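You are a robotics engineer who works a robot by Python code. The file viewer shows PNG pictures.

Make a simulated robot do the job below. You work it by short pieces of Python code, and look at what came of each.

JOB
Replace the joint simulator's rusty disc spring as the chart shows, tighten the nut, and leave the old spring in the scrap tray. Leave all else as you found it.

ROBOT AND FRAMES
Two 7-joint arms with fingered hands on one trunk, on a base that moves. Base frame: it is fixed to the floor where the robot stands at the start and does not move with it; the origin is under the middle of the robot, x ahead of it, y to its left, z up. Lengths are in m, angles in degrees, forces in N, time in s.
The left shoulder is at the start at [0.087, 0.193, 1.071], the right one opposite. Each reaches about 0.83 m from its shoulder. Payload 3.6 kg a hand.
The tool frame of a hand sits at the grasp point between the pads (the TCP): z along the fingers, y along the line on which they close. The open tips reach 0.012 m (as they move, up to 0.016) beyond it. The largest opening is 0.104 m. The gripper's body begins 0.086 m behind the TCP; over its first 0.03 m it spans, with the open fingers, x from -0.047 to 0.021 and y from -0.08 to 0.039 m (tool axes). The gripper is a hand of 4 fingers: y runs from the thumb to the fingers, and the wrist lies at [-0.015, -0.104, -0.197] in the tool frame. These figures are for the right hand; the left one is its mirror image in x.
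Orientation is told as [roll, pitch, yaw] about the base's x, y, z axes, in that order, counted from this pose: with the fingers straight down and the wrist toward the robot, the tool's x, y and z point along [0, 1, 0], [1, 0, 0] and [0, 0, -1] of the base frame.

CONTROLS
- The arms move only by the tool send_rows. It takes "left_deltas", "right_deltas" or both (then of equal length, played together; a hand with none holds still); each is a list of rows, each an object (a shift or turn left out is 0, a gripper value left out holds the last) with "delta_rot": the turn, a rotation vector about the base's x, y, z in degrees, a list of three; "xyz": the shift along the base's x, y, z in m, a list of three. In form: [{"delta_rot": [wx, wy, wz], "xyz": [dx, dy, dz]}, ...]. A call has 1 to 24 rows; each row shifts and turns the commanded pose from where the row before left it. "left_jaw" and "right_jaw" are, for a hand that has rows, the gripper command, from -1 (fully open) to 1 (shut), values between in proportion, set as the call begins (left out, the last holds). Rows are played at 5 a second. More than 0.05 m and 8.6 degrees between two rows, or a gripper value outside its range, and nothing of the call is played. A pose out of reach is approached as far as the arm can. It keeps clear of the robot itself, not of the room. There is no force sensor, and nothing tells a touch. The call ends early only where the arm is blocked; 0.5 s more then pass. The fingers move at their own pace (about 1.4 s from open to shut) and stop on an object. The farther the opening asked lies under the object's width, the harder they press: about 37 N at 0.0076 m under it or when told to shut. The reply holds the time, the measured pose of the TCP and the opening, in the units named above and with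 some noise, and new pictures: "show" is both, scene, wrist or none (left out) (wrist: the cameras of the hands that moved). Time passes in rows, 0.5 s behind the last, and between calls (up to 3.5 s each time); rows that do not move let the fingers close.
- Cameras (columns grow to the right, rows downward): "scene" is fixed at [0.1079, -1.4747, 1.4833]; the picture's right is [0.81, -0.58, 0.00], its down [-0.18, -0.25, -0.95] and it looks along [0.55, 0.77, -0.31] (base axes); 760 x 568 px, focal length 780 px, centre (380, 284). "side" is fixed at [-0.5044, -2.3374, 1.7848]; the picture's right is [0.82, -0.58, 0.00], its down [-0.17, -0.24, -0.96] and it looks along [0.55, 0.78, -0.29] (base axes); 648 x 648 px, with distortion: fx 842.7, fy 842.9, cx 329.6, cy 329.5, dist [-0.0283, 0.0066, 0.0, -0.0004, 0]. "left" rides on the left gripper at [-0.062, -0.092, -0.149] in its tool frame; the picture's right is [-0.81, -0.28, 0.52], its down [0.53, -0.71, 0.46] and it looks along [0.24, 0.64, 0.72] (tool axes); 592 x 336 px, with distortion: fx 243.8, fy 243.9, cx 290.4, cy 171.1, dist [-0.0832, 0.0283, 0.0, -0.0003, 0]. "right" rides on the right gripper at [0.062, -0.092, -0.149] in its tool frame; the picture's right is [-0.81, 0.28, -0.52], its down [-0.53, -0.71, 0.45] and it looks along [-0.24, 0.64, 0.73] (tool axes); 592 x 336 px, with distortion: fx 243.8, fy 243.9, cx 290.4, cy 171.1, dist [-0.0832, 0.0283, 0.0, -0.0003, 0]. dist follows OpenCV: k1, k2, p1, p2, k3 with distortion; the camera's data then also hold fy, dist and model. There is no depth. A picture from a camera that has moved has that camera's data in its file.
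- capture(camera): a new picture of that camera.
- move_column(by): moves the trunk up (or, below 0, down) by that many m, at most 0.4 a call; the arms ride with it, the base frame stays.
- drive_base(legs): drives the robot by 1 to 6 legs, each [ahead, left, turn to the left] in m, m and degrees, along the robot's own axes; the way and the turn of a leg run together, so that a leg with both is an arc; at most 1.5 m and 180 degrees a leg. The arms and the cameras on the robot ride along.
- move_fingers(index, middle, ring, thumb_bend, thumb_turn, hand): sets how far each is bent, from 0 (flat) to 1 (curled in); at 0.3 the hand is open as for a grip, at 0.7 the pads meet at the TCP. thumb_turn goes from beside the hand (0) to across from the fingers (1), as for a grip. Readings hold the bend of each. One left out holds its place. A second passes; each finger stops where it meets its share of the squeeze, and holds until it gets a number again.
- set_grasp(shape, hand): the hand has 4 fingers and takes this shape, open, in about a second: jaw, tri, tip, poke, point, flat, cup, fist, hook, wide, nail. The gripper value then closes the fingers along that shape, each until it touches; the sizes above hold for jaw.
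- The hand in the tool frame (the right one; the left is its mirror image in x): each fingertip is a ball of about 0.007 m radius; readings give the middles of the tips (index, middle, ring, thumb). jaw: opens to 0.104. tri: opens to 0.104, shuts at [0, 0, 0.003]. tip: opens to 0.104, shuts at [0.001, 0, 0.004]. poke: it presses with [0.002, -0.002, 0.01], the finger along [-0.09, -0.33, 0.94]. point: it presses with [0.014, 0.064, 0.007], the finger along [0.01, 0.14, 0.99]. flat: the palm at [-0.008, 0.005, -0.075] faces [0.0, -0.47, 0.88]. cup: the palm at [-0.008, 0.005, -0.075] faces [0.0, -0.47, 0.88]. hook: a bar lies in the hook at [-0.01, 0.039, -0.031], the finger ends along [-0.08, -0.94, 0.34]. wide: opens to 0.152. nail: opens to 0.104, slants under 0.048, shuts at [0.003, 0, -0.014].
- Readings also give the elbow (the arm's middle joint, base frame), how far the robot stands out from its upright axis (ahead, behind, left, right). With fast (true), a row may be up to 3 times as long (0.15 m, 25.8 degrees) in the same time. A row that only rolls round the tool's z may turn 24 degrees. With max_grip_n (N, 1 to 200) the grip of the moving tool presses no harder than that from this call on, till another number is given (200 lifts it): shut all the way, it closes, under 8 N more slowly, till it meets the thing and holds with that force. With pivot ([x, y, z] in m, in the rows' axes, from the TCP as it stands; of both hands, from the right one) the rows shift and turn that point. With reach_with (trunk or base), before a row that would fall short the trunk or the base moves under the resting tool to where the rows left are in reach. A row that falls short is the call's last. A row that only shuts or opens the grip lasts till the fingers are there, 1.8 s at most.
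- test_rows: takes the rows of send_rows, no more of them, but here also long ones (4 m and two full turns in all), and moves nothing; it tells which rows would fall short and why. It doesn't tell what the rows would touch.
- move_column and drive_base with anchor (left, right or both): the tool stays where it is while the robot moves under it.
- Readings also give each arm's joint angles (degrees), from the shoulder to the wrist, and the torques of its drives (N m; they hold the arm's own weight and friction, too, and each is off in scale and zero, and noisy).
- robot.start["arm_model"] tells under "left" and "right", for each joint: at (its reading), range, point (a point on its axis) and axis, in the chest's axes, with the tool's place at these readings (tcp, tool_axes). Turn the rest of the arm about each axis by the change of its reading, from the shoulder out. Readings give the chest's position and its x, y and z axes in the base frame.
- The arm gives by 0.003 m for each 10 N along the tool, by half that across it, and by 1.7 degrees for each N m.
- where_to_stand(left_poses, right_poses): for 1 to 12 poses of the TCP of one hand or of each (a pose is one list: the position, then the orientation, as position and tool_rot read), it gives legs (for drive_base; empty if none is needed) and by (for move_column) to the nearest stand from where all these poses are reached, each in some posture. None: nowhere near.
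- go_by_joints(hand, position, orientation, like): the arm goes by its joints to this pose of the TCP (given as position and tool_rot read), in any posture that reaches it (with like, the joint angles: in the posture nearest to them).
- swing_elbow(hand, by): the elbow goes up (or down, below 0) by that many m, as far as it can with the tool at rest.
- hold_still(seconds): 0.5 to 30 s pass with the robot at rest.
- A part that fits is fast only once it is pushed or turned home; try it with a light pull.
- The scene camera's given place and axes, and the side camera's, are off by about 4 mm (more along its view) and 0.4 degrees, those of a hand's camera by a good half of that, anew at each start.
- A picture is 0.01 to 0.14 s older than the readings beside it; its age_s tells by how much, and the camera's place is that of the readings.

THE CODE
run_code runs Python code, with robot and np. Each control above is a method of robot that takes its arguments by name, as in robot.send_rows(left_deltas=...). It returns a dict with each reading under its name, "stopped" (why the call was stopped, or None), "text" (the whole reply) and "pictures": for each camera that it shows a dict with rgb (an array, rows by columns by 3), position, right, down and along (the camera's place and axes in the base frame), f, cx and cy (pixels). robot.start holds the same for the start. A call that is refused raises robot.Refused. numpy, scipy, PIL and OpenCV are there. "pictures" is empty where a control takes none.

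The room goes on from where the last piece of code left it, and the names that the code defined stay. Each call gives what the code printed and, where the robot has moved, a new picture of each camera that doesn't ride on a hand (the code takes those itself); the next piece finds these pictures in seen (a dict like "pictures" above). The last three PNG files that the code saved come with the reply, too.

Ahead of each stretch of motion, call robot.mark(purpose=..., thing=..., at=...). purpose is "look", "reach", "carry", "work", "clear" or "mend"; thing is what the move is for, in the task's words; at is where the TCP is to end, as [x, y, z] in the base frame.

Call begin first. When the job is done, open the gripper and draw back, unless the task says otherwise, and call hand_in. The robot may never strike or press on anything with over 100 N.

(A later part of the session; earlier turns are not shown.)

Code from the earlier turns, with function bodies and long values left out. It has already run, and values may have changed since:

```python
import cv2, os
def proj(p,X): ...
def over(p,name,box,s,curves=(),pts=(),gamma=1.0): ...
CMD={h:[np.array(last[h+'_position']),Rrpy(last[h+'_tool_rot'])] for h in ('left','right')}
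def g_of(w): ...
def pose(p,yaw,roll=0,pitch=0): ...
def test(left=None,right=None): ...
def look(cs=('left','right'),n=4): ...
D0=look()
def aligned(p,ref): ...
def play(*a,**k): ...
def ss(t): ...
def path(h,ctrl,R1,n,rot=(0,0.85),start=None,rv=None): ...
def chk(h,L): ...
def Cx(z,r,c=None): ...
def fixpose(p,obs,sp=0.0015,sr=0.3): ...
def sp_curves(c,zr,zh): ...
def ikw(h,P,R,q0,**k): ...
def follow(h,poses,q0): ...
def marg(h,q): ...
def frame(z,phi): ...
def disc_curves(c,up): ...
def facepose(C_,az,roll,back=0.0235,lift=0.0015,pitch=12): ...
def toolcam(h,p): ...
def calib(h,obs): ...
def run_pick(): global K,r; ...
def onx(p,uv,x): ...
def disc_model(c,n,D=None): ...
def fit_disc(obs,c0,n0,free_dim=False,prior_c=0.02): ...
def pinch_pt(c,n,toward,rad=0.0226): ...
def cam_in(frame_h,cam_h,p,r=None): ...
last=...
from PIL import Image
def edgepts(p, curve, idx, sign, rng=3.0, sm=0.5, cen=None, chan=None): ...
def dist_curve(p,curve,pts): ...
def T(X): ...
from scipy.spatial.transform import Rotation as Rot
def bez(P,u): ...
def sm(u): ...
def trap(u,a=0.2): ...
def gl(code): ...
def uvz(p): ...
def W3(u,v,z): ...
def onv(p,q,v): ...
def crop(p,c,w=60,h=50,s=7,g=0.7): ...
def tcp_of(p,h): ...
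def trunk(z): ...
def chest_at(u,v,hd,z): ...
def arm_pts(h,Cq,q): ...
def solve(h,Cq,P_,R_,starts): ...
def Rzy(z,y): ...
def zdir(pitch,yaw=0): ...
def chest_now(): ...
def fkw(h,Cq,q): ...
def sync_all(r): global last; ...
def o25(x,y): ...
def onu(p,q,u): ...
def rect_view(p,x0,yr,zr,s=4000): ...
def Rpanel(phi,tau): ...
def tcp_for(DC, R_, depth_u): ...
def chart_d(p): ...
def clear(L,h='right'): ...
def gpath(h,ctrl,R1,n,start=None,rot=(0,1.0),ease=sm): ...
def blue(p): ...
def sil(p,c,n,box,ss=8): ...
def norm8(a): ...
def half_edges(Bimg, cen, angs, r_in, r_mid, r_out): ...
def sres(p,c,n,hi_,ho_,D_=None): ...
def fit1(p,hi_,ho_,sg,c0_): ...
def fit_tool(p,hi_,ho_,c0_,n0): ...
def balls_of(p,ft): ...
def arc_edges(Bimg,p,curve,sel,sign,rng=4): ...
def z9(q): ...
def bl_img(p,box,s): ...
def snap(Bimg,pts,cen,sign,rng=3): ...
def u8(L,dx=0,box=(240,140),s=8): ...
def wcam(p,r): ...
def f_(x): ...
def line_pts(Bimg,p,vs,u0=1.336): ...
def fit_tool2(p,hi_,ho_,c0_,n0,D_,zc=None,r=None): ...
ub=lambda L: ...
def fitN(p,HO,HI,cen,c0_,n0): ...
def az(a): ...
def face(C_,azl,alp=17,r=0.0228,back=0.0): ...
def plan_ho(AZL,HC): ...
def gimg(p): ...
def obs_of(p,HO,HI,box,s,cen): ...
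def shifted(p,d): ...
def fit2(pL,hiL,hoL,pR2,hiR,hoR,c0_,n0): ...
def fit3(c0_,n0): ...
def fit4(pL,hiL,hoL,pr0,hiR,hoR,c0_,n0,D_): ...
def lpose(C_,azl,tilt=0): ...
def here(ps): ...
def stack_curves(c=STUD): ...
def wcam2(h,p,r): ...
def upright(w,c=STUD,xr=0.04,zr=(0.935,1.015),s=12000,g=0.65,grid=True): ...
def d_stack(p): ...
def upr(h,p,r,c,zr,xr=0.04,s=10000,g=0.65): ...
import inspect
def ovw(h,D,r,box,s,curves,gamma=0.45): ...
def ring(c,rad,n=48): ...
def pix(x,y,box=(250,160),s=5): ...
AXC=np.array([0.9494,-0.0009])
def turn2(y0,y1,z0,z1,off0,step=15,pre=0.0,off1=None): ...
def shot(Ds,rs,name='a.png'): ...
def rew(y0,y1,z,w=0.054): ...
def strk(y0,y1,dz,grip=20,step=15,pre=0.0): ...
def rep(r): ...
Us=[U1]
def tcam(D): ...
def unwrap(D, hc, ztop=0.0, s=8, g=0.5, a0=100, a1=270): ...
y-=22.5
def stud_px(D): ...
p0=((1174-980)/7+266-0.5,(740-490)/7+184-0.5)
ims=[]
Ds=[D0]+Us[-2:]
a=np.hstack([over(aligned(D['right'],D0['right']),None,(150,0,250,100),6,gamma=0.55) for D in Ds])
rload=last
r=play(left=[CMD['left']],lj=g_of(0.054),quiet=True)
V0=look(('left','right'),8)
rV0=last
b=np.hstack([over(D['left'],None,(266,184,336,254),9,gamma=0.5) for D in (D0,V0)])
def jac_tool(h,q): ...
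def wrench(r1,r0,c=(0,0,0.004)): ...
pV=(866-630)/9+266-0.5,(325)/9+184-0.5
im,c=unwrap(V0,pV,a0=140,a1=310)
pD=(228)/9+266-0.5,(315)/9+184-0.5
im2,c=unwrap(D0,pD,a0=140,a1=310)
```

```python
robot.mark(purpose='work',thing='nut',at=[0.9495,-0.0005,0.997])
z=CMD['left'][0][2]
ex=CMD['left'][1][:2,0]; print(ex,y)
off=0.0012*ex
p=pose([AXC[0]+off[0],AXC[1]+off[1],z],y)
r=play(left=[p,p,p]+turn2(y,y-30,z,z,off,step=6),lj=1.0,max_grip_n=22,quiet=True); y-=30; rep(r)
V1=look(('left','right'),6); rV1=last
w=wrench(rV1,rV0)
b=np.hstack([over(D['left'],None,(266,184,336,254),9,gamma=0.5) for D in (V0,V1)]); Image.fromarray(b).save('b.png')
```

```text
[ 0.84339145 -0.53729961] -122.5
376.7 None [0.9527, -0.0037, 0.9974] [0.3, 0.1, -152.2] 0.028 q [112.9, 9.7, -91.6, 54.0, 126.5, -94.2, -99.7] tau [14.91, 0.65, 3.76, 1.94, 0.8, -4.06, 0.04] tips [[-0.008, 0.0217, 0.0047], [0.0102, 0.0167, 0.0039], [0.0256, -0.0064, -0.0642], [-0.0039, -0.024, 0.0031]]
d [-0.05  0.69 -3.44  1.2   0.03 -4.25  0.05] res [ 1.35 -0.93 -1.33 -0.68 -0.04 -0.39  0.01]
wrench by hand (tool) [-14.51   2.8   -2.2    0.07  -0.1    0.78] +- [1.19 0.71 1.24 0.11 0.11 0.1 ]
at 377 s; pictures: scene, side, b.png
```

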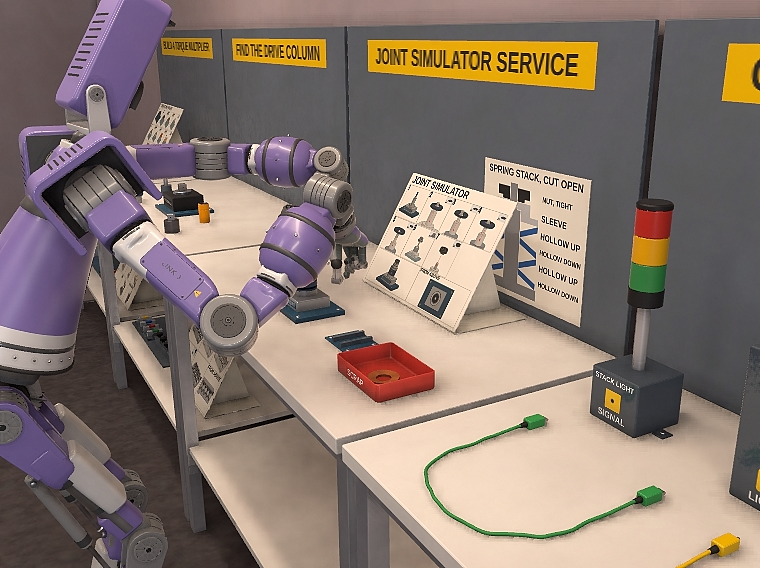

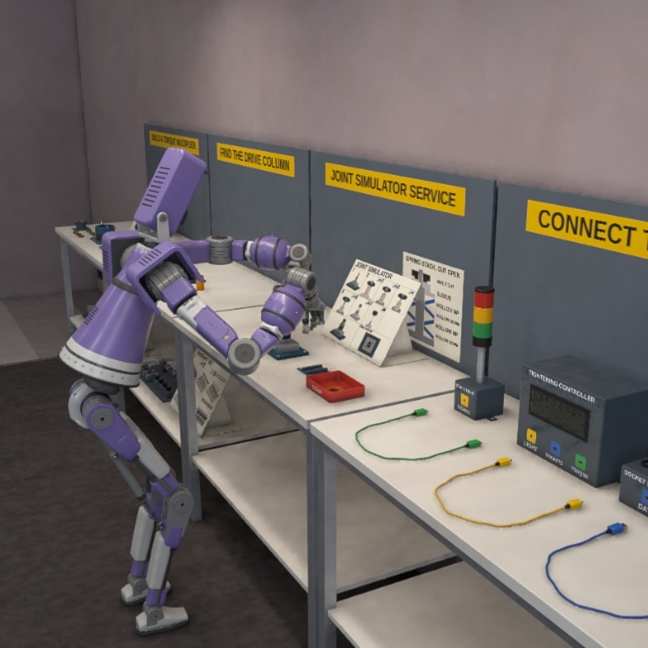

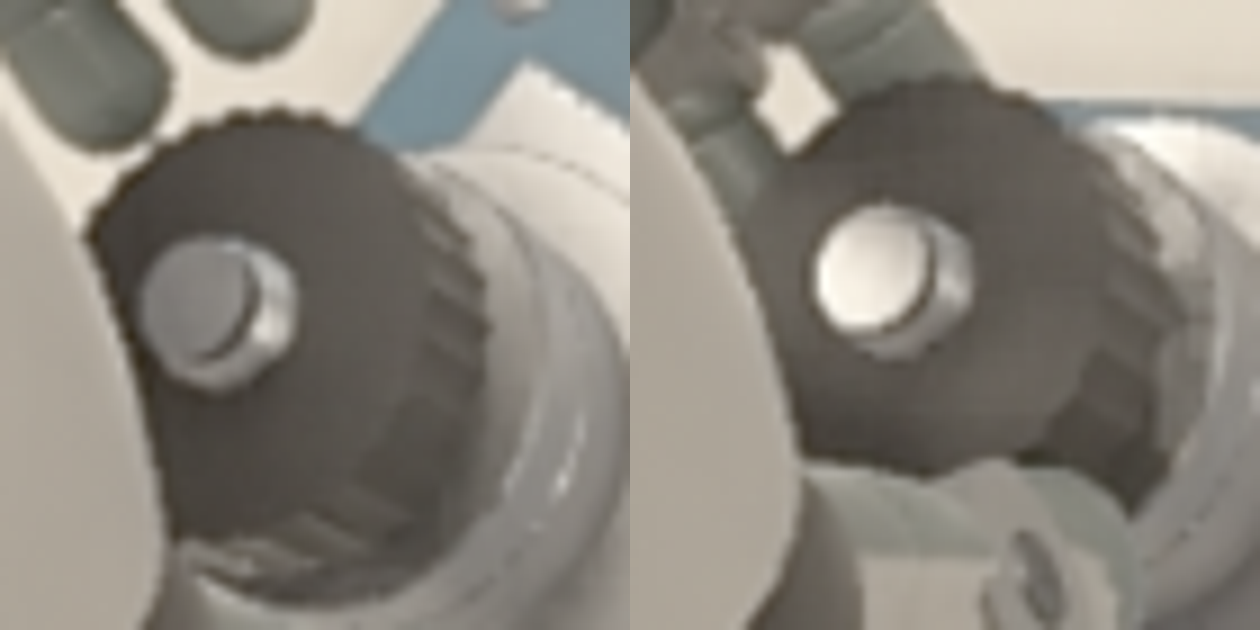

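```python
robot.mark(purpose='work',thing='nut',at=[0.9495,-0.0005,0.997])
z=CMD['left'][0][2]; off=CMD['left'][0][:2]-AXC
r=play(left=turn2(y,y-7.5,z,z,off,step=6),quiet=True); y-=7.5; rep(r)
V2=look(('left','right'),6); rV2=last
base={'left_joint torques':[15.3,0.3,5.6,0.6,0.65,-0.45,0.02]}
w=wrench(rV1,base); w=wrench(rV2,base)
def tip_px(D,guess):
    # centre of the nut by its stud: match against V1
    a=V1['left']['rgb'].astype(np.float32).mean(2); b=D['left']['rgb'].astype(np.float32).mean(2)
    A_=cv2.resize(a[203:228,283:308],None,fx=10,fy=10,interpolation=cv2.INTER_CUBIC); B_=cv2.resize(b[193:238,273:318],None,fx=10,fy=10,interpolation=cv2.INTER_CUBIC)
    m=cv2.matchTemplate(B_,A_,cv2.TM_CCOEFF_NORMED); _,mx,_,loc=cv2.minMaxLoc(m)
    return np.array(loc)/10-10,mx
d2,mx=tip_px(V2,None); d0,mx0=tip_px(V0,None); print(d2,mx,d0,mx0)
p1=np.array(pV)-d0
ims=[unwrap(D,px,a0=140,a1=310)[0] for D,px in ((V0,pV),(V1,p1),(V2,p1+d2))]
Image.fromarray(np.vstack(ims)).save('a.png')
b=np.hstack([over(D['left'],None,(266,184,336,254),9,gamma=0.5) for D in (V1,V2)]); Image.fromarray(b).save('b.png')
```

```text
377.8 None [0.9512, -0.0071, 0.9965] [0.3, -0.2, -160.1] 0.0252 q [112.7, 5.9, -91.4, 48.6, 125.3, -99.7, -107.4] tau [15.76, 2.98, 2.83, 0.83, -0.35, -4.59, 0.2] tips [[-0.0095, 0.0222, 0.0051], [0.01, 0.0144, 0.0017], [0.0259, -0.0041, -0.0661], [0.0116, -0.018, 0.0016]]
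d [-0.39  0.35 -1.84  1.34  0.15 -3.61  0.02] res [ 0.71 -0.69 -0.23 -0.46 -0.07 -0.3   0.01]
wrench by hand (tool) [-12.24   3.01  -2.29   0.07  -0.08   0.7 ] +- [1.11 0.71 1.22 0.11 0.11 0.1 ]
d [ 0.46  2.68 -2.77  0.23 -1.   -4.14  0.18] res [ 0.83 -1.11 -0.37 -0.22 -0.15 -0.28  0.02]
wrench by hand (tool) [-15.39   0.61  -3.     0.08  -0.1    0.64] +- [1.18 0.83 1.32 0.11 0.11 0.11]
[ 2.4 -0.8] 0.954555332660675 [1.2 3.4] 0.6169952154159546
at 378 s; pictures: scene, side, a.png, b.png
```

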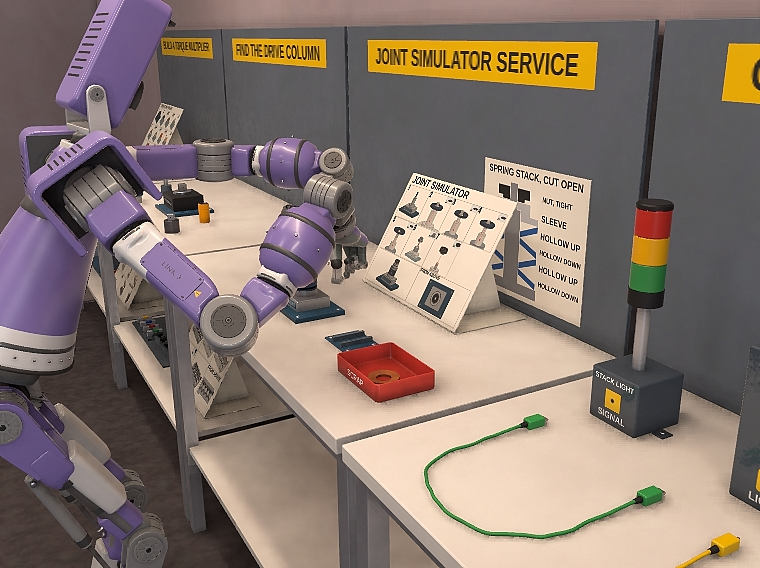

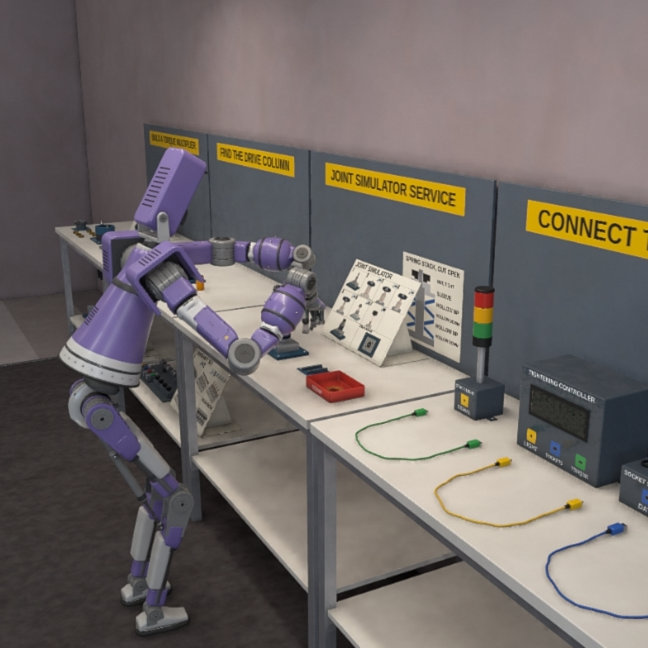

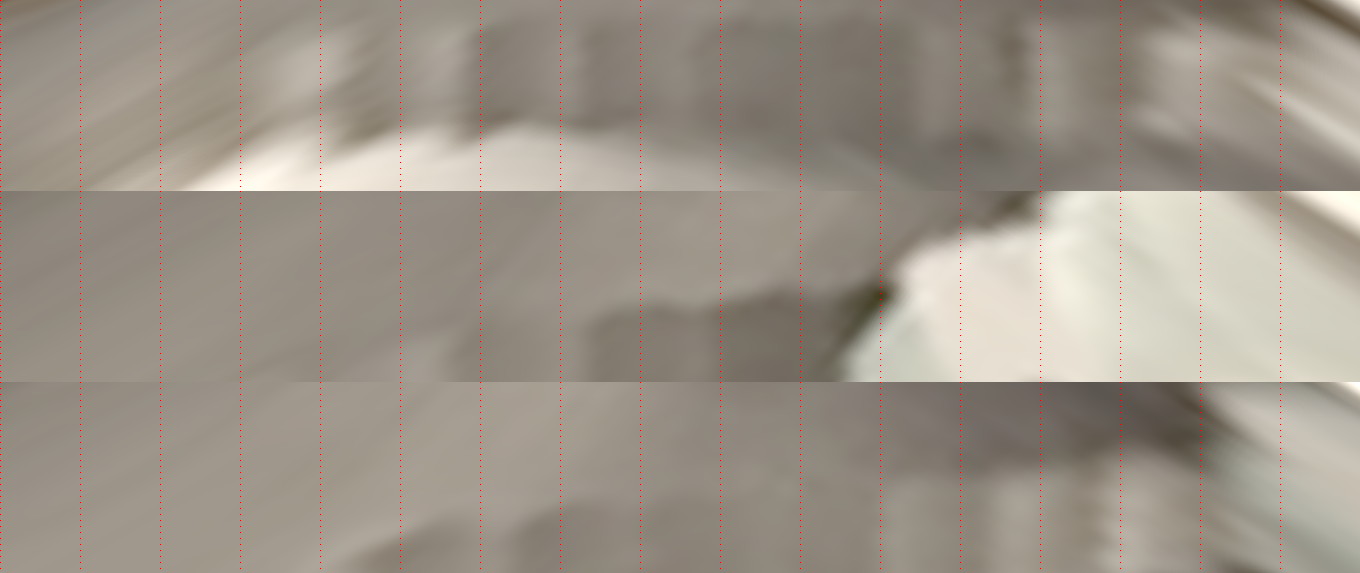

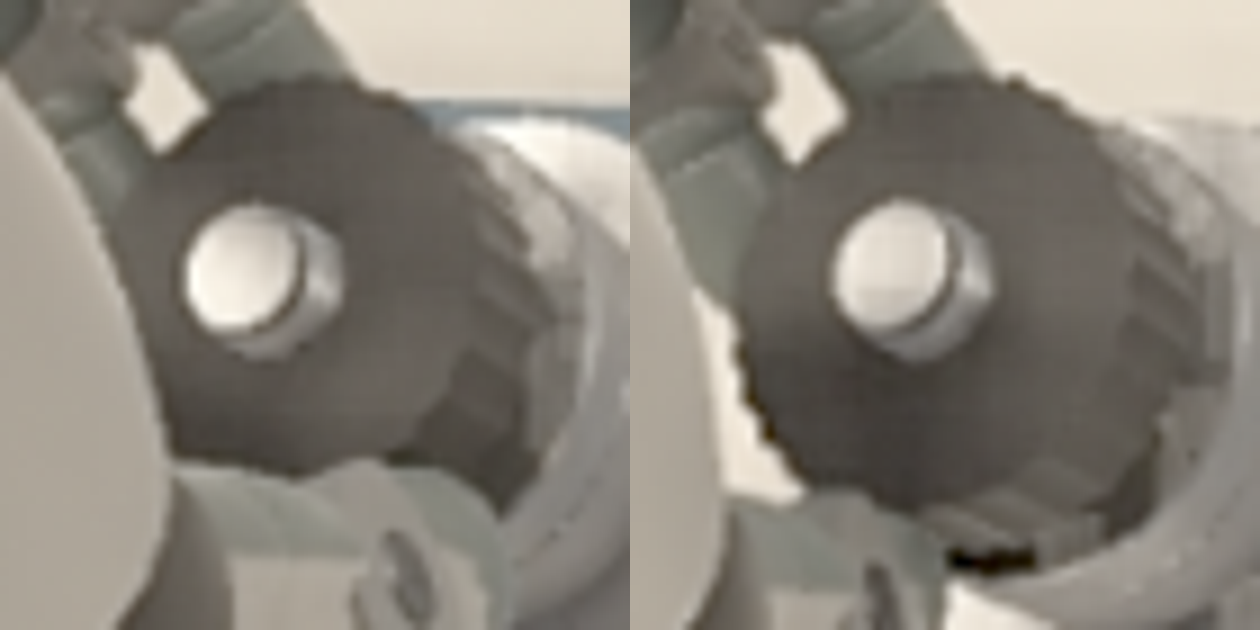

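```python
robot.mark(purpose='clear',thing='nut',at=[0.9495,-0.0005,0.997])
r=play(left=[CMD['left']],lj=g_of(0.062),quiet=True); rep(r)
V3=look(('left','right'),8); rV3=last
w=wrench(rV1,rV3,c=(-0.004,0,0.004)); w=wrench(rV2,rV3,c=(-0.006,0,0.004))
b=np.hstack([over(D['left'],None,(266,184,336,254),9,gamma=0.5) for D in (D0,V0,V3)]); Image.fromarray(b).save('b.png')
```

```text
379.3 None [0.9509, -0.0011, 0.9962] [-0.1, 0.2, -160.4] 0.0621 q [112.8, 6.2, -91.6, 48.9, 125.1, -100.2, -107.6] tau [16.18, 0.11, 5.5, 0.95, 0.85, -0.45, 0.01] tips [[-0.0092, 0.0383, 0.0043], [0.009, 0.0385, 0.004], [0.0241, -0.0075, -0.0557], [0.0, -0.04, 0.0022]]
d [-1.27  0.54 -1.74  0.99 -0.05 -3.61  0.03] res [ 0.19 -0.76  0.18 -0.61 -0.07 -0.39  0.01]
wrench by hand (tool) [-12.12   2.42  -1.23   0.05  -0.08   0.67] +- [1.11 0.71 1.25 0.11 0.11 0.1 ]
d [-0.42  2.87 -2.67 -0.12 -1.2  -4.14  0.19] res [ 0.33 -1.18  0.03 -0.39 -0.16 -0.37  0.01]
wrench by hand (tool) [-15.38   0.02  -1.95   0.06  -0.09   0.6 ] +- [1.18 0.84 1.33 0.11 0.11 0.11]
at 379 s; pictures: scene, side, b.png
```

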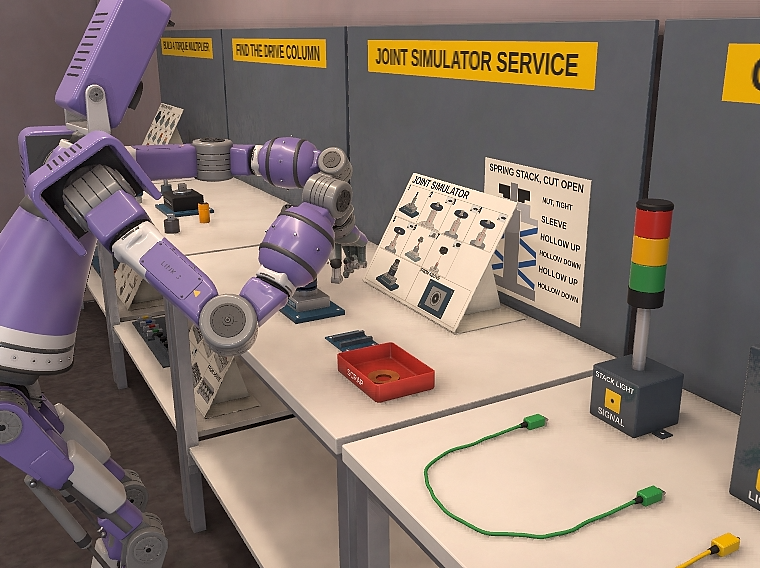

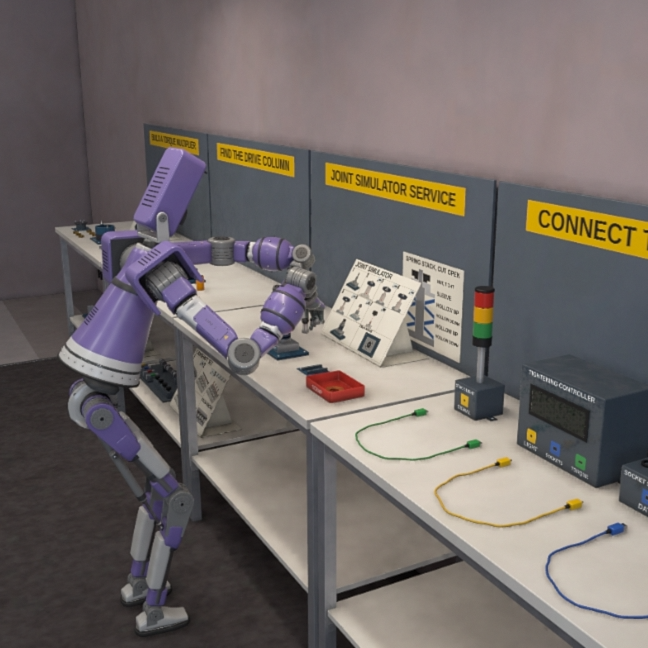

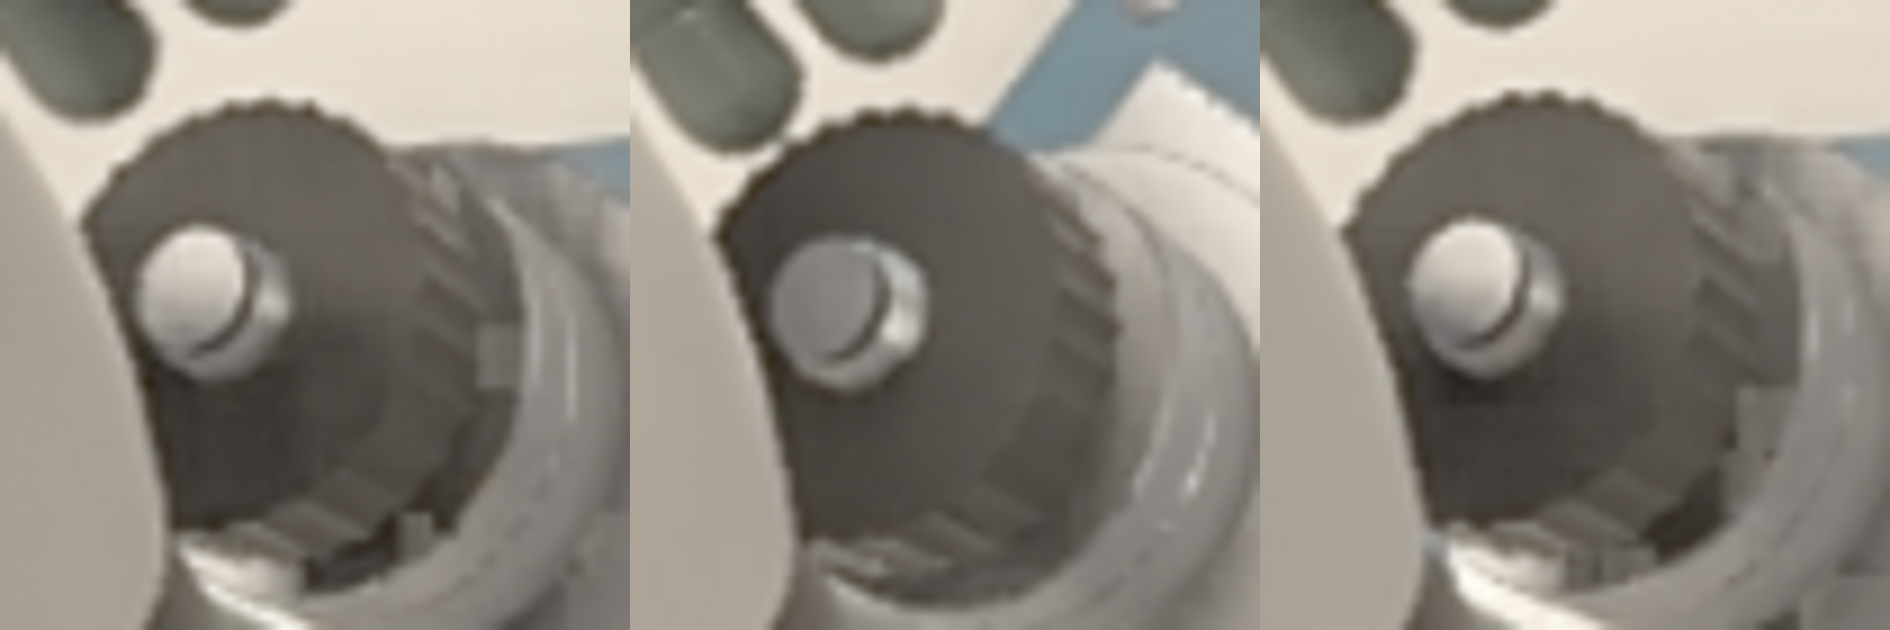

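```python
def shift_of(A,B,box,pad=4,k=20):
    a=A['left']['rgb'].astype(np.float32).mean(2); b=B['left']['rgb'].astype(np.float32).mean(2)
    x0,y0,x1,y1=box
    big=lambda im: cv2.resize(im[170:270,255:355],None,fx=k,fy=k,interpolation=cv2.INTER_CUBIC)
    a,b=big(a),big(b); X0,Y0,X1,Y1=(x0-255)*k,(y0-170)*k,(x1-255)*k,(y1-170)*k
    m=cv2.matchTemplate(b[Y0-pad*k:Y1+pad*k,X0-pad*k:X1+pad*k],a[Y0:Y1,X0:X1],cv2.TM_CCOEFF_NORMED); _,mx,_,loc=cv2.minMaxLoc(m)
    return np.round(np.array(loc)/k-pad,2),round(mx,3)
print('stud tip',shift_of(D0,V3,(280,207,294,224)))
print('stud foot',shift_of(D0,V3,(288,212,301,229)))
print('far rim',shift_of(D0,V3,(276,195,308,206)))
print('sleeve edge',shift_of(D0,V3,(318,210,334,245)))
s3,_=shift_of(D0,V3,(280,207,300,228))
pD=np.array(pD); pV_=np.array(pV)
ims=[unwrap(D,px,a0=140,a1=310)[0] for D,px in ((D0,pD),(V3,pD+s3),(V0,pD+np.array([0.55,1.15])),(V1,pD+np.array([5.6,-2.4])),(V2,pD+np.array([7.9,-2.6])))]
Image.fromarray(np.vstack(ims)).save('a.png')
a=np.hstack([over(aligned(D['right'],D0['right']),None,(150,0,250,100),8,gamma=0.55) for D in (D0,V3)])
Image.fromarray(a).save('b.png')
```

```text
stud tip (array([ 1.6 , -0.95]), 0.979)
stud foot (array([ 1.55, -0.75]), 0.99)
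far rim (array([ 1.45, -0.75]), 0.98)
sleeve edge (array([ 1.85, -0.15]), 0.822)
at 379 s; pictures: a.png, b.png
```

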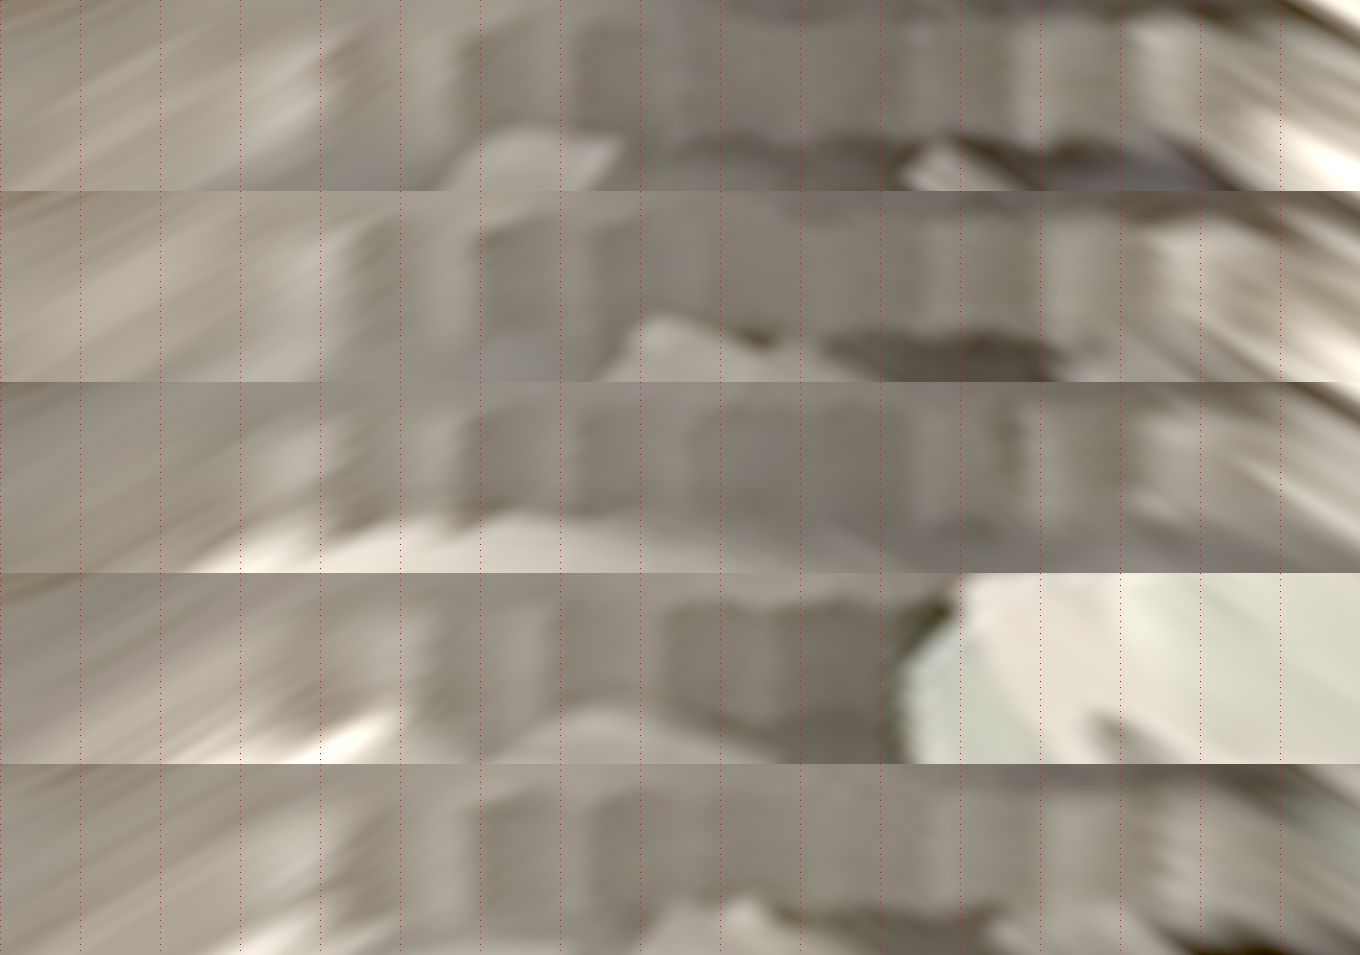

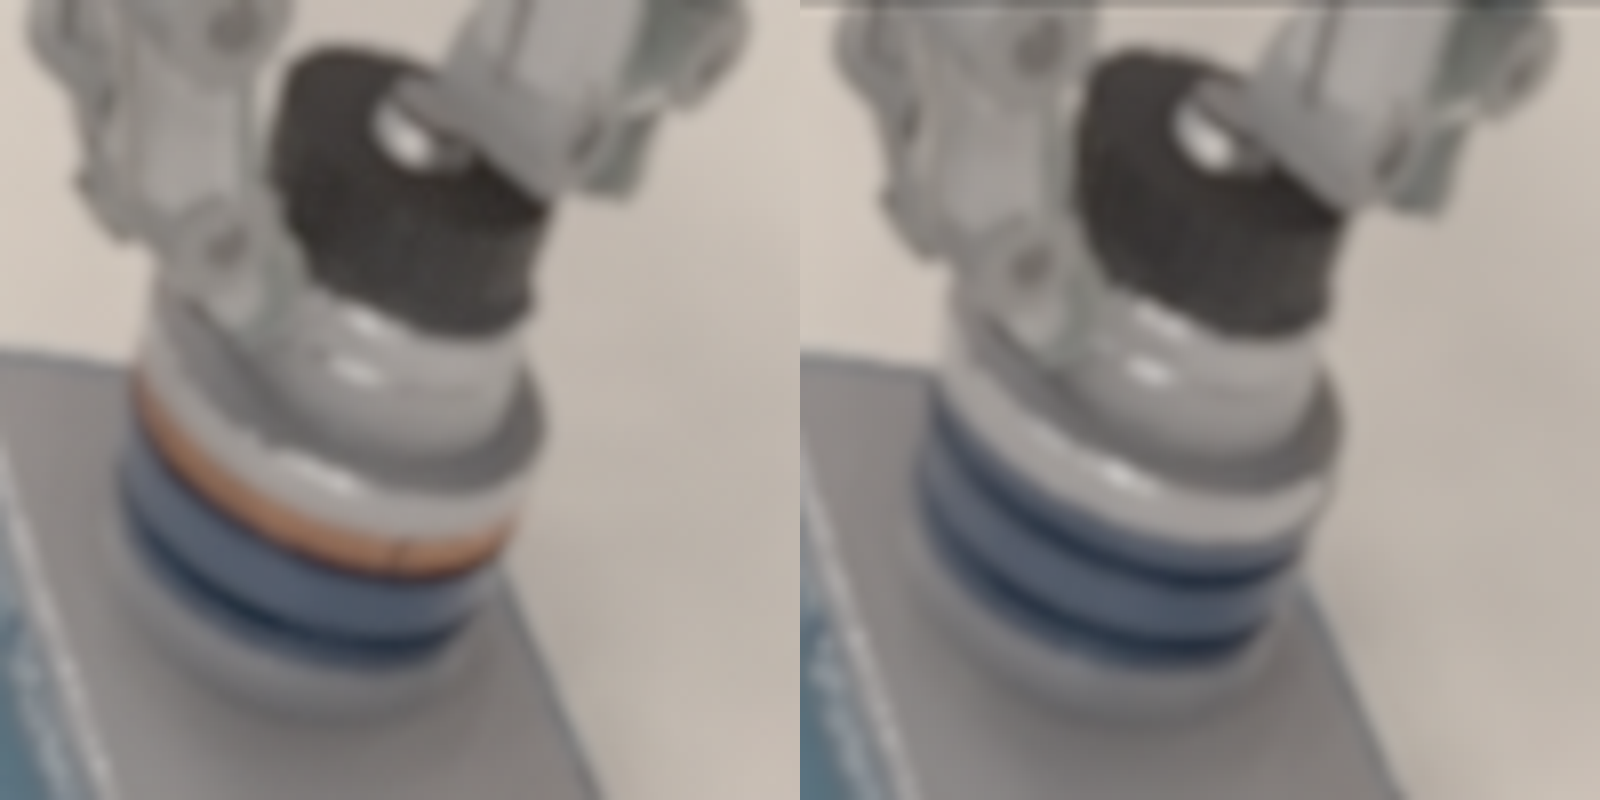

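```python
robot.mark(purpose='work',thing='nut',at=[0.9495,-0.0005,0.997])
z=CMD['left'][0][2]
p=pose([AXC[0],AXC[1],z+0.0003],y)
L=[p,p,p,p]+turn2(y,y-22.5,z+0.0003,z+0.0003,[0,0],step=7)
t=test(left=L)
if t.startswith('every row'):
    r=play(left=L,lj=1.0,max_grip_n=34,quiet=True); y-=22.5; rep(r); rV4=last
    V4=look(('left',),2)
    robot.mark(purpose='clear',thing='nut',at=[0.9495,-0.0005,0.997])
    r=play(left=[CMD['left']],lj=g_of(0.062),quiet=True); rep(r); rV5=last
    V5=look(('left','right'),8)
    w=wrench(rV4,rV5)
    b=np.hstack([over(D['left'],None,(266,184,336,254),9,gamma=0.5) for D in (V3,V4,V5)]); Image.fromarray(b).save('b.png')
```

```text
every row is in reach
left fingertips at the last pose, as now bent (base frame): [[0.913, 0.011, 0.994], [0.912, -0.007, 0.994], [0.956, -0.025, 1.054], [0.99, -0.002, 0.995]]
381.6 None [0.9499, -0.0018, 0.9987] [0.1, 0.1, 177.4] 0.0234 q [113.1, -3.2, -92.5, 36.5, 118.9, -113.2, -130.0] tau [16.34, 1.34, 2.97, 0.27, -0.56, -2.2, 0.01] tips [[-0.0074, 0.022, 0.0044], [0.0091, 0.0207, 0.0036], [0.0247, -0.0063, -0.0632], [-0.006, -0.0231, 0.0031]]
383.1 None [0.9507, 0.001, 0.9985] [0.0, 0.1, 177.2] 0.0614 q [113.2, -3.2, -92.6, 36.4, 118.8, -113.4, -130.2] tau [15.94, -0.18, 4.34, 0.8, 0.62, -0.78, 0.01] tips [[-0.0077, 0.038, 0.0038], [0.009, 0.0387, 0.0039], [0.0256, -0.0073, -0.0562], [0.0001, -0.0396, 0.0023]]
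d [ 0.4   1.52 -1.37 -0.53 -1.18 -1.42  0.  ] res [ 0.26 -0.76 -0.03 -0.17 -0.18 -0.07  0.01]
wrench by hand (tool) [-6.3   0.09 -0.56  0.05 -0.11  0.4 ] +- [0.76 1.02 1.34 0.12 0.11 0.09]
at 383 s; pictures: scene, side, b.png
```

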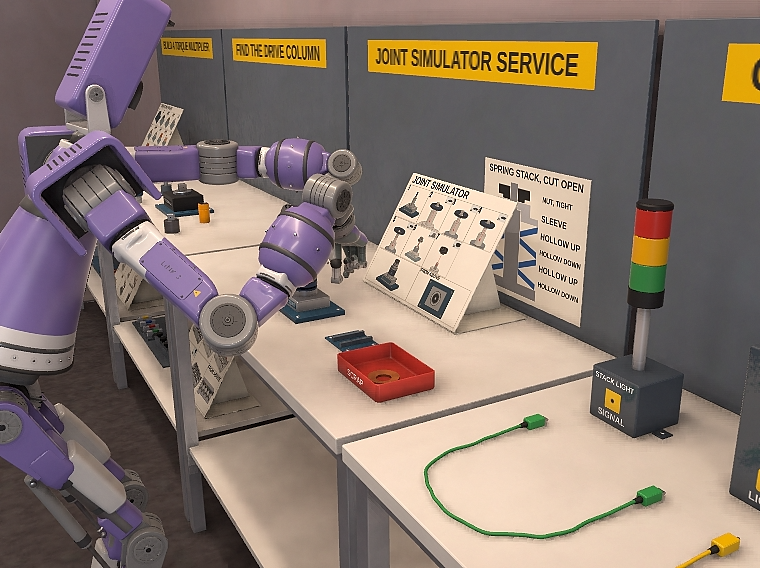

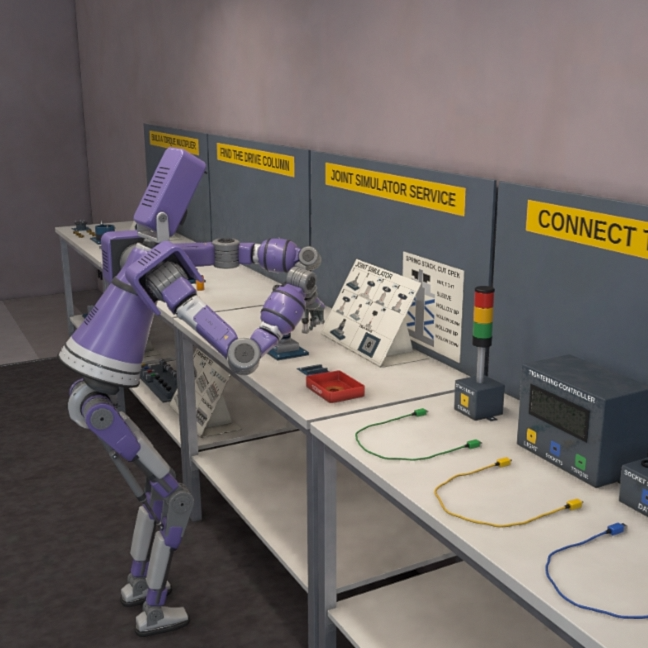

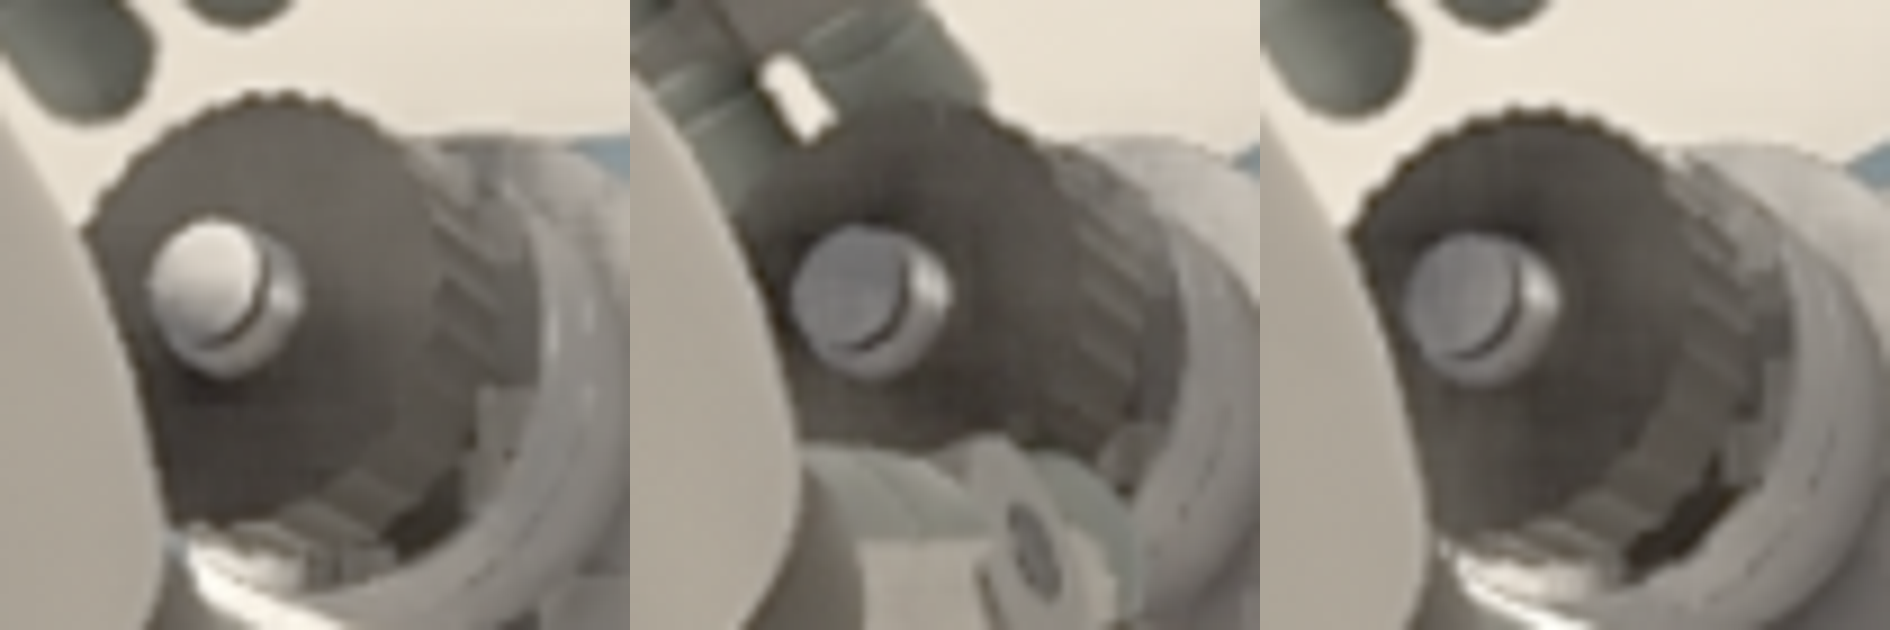

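```python
s5,m5=shift_of(V3,V5,(280,194,308,206)); s4,m4=shift_of(V5,V4,(282,209,300,228)); s5b,m5b=shift_of(V3,V5,(290,210,302,229))
print(s5,m5,s5b,m5b,s4,m4)
p5=pD+s3+np.array([-0.5,1.1])
ims=[unwrap(D,px,a0=140,a1=310)[0] for D,px in ((V3,pD+s3),(V4,p5+s4),(V5,p5))]
Image.fromarray(np.vstack(ims)).save('a.png')
```

```text
[-0.45  1.45] 0.949 [4.  3.6] 0.795 [ 2.2  -0.85] 0.96
at 383 s; pictures: a.png
```

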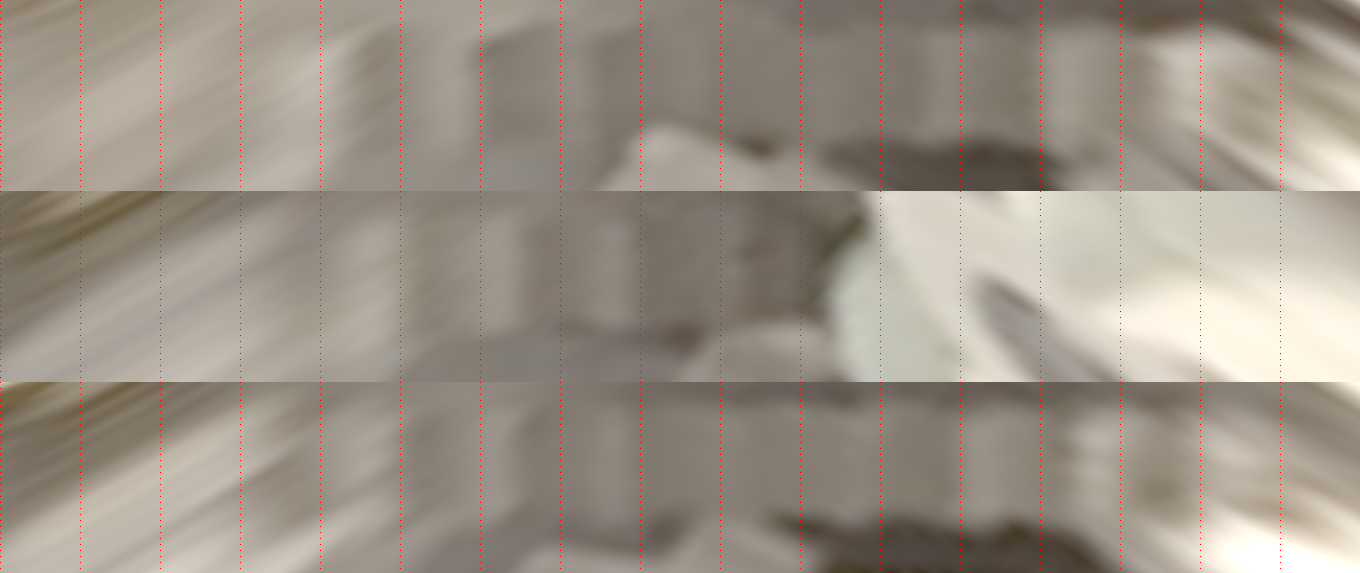

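```python
robot.mark(purpose='work',thing='nut',at=[0.9495,-0.0005,0.997])
z=CMD['left'][0][2]
r=play(left=turn2(y,-135,z,z,[0,0],step=16),lj=g_of(0.052),fast=True,quiet=True); y=-135; rep(r); rV6=last
V6=look(('left',),6)
p=CMD['left']
ex1=pose([0,0,0],y-34)[1][:2,0]
L=[p,p,p]+turn2(y,y-34,z,z,[0,0],step=7,off1=-0.0012*ex1)
r=play(left=L,lj=1.0,max_grip_n=36,quiet=True); y-=34; rep(r); rV7=last
V7=look(('left',),2)
robot.mark(purpose='clear',thing='nut',at=[0.9495,-0.0005,0.997])
r=play(left=[CMD['left']],lj=g_of(0.062),quiet=True); rep(r); rV8=last
V8=look(('left','right'),8)
w=wrench(rV7,rV8)
b=np.hstack([over(D['left'],None,(266,184,336,254),9,gamma=0.5) for D in (V6,V7,V8)]); Image.fromarray(b).save('b.png')
```

```text
384.4 None [0.9505, 0.0011, 0.9972] [-0.1, 0.1, -135.2] 0.0519 q [113.0, 17.7, -91.4, 65.7, 126.4, -82.1, -82.7] tau [15.18, 0.36, 7.07, 1.1, 1.01, -0.12, -0.03] tips [[-0.0095, 0.0326, 0.0039], [0.0088, 0.0328, 0.0041], [0.0248, -0.0068, -0.0557], [-0.0002, -0.0343, 0.0031]]
387.7 None [0.9492, 0.0026, 0.9969] [0.1, -0.4, -168.6] 0.0236 q [113.2, 3.3, -92.3, 44.8, 124.2, -105.4, -115.8] tau [16.93, -0.21, 5.14, 1.15, 0.43, -0.33, -0.26] tips [[-0.0092, 0.0203, 0.0041], [0.0129, 0.019, 0.0027], [0.0248, -0.0041, -0.0659], [-0.0105, -0.0198, 0.0017]]
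389.1 None [0.9513, 0.0022, 0.9971] [0.1, -0.2, -169.5] 0.0623 q [113.4, 2.9, -92.4, 44.1, 124.0, -105.9, -116.5] tau [15.87, -0.15, 5.08, 0.95, 0.75, -0.6, 0.01] tips [[-0.0088, 0.038, 0.0042], [0.0091, 0.0387, 0.0042], [0.0255, -0.0067, -0.0567], [-0.0015, -0.0398, 0.0022]]
d [ 1.06 -0.06  0.06  0.2  -0.32  0.27 -0.27] res [ 0.46 -0.01 -0.07  0.31 -0.04  0.02  0.01]
wrench by hand (tool) [ 1.27 -2.05 -0.13  0.04 -0.03  0.28] +- [0.69 0.82 1.22 0.11 0.11 0.09]
at 389 s; pictures: scene, side, b.png
```

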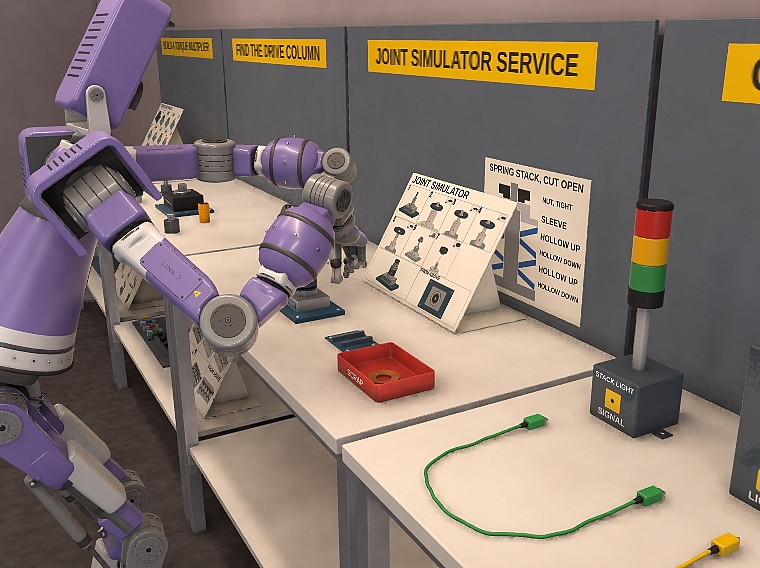

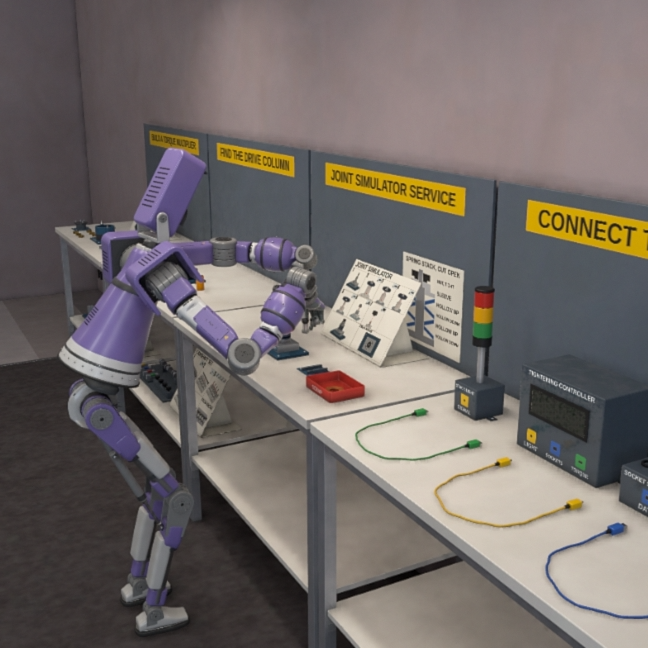

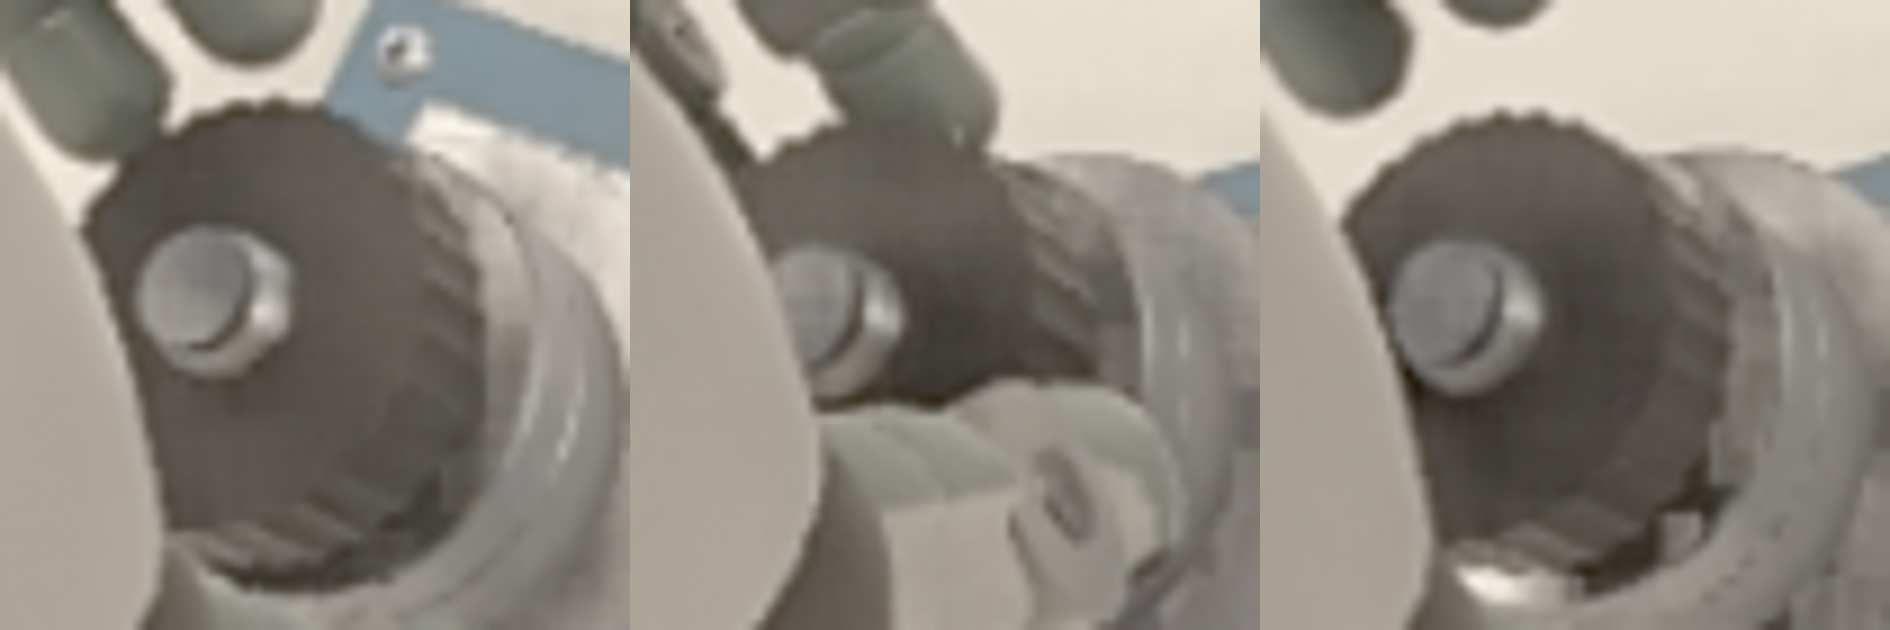

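```python
def centre_px(D):
    # fit the far rim silhouette with the known circle -> centre pixel
    t=dict(tcam(D)); t['name']='none'
    im=D['left']['rgb'].astype(np.float32).mean(2)
    from scipy.ndimage import map_coordinates
    from scipy.optimize import minimize
    an=np.radians(np.arange(35,125,1.0))
    def val(c,rad):
        X_=np.stack([c[0]+rad*np.cos(an),c[1]+rad*np.sin(an),0*an],1); uv=proj(t,X_)
        return map_coordinates(im,[uv[:,1],uv[:,0]],order=3)
    best=None
    for cx in np.arange(-3,7,0.25):
        for cy in np.arange(-2,6,0.25):
            c=np.array([cx,cy])/1000; s=np.minimum(val(c,0.0186),150).mean()-val(c,0.0166).mean()
            if best is None or s>best[0]: best=(s,c)
    return best[1],proj(t,np.array([[best[1][0],best[1][1],0]]))[0]
ims=[]
for nm,D,yw in (('D0',D0,-159.9),('V0',V0,-122.8),('V3',V3,-160.4),('V5',V5,-182.8),('V6',V6,-135.2),('V8',V8,-169.5)):
    c,px=centre_px(D); im,_=unwrap(D,px,a0=140,a1=310); ims.append(im[20:150])
    prof=im[50:120].astype(float).mean((0,2)); prof[::80]=prof[1::80]
    a=140+np.arange(len(prof))/8
    from scipy.ndimage import gaussian_filter1d
    hp=prof-gaussian_filter1d(prof,50)
    out=[]
    for lo,hi in ((178,223),(250,295)):
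        m=(a>=lo)&(a<hi); ph=np.angle((hp[m]*np.exp(2j*np.pi*a[m]/15)).sum())/2/np.pi*15; out.append(round((ph-yw)%15,1))
    print(nm,np.round(c*1000,1),np.round(px,1),out)
Image.fromarray(np.vstack(ims)).save('a.png')
```

```text
D0 [2. 5.] [290.1 215.9] [13.5, 3.4]
V0 [2.2 3.8] [290.3 217.4] [5.2, 10.1]
V3 [1.  4.8] [291.3 215.5] [14.2, 4.3]
V5 [1.5 3.8] [291.1 216.9] [11.6, 1.0]
V6 [2.  4.8] [290.2 216.2] [4.1, 8.7]
V8 [3.  4.2] [289.3 217.3] [0.1, 4.2]
at 389 s; pictures: a.png
```

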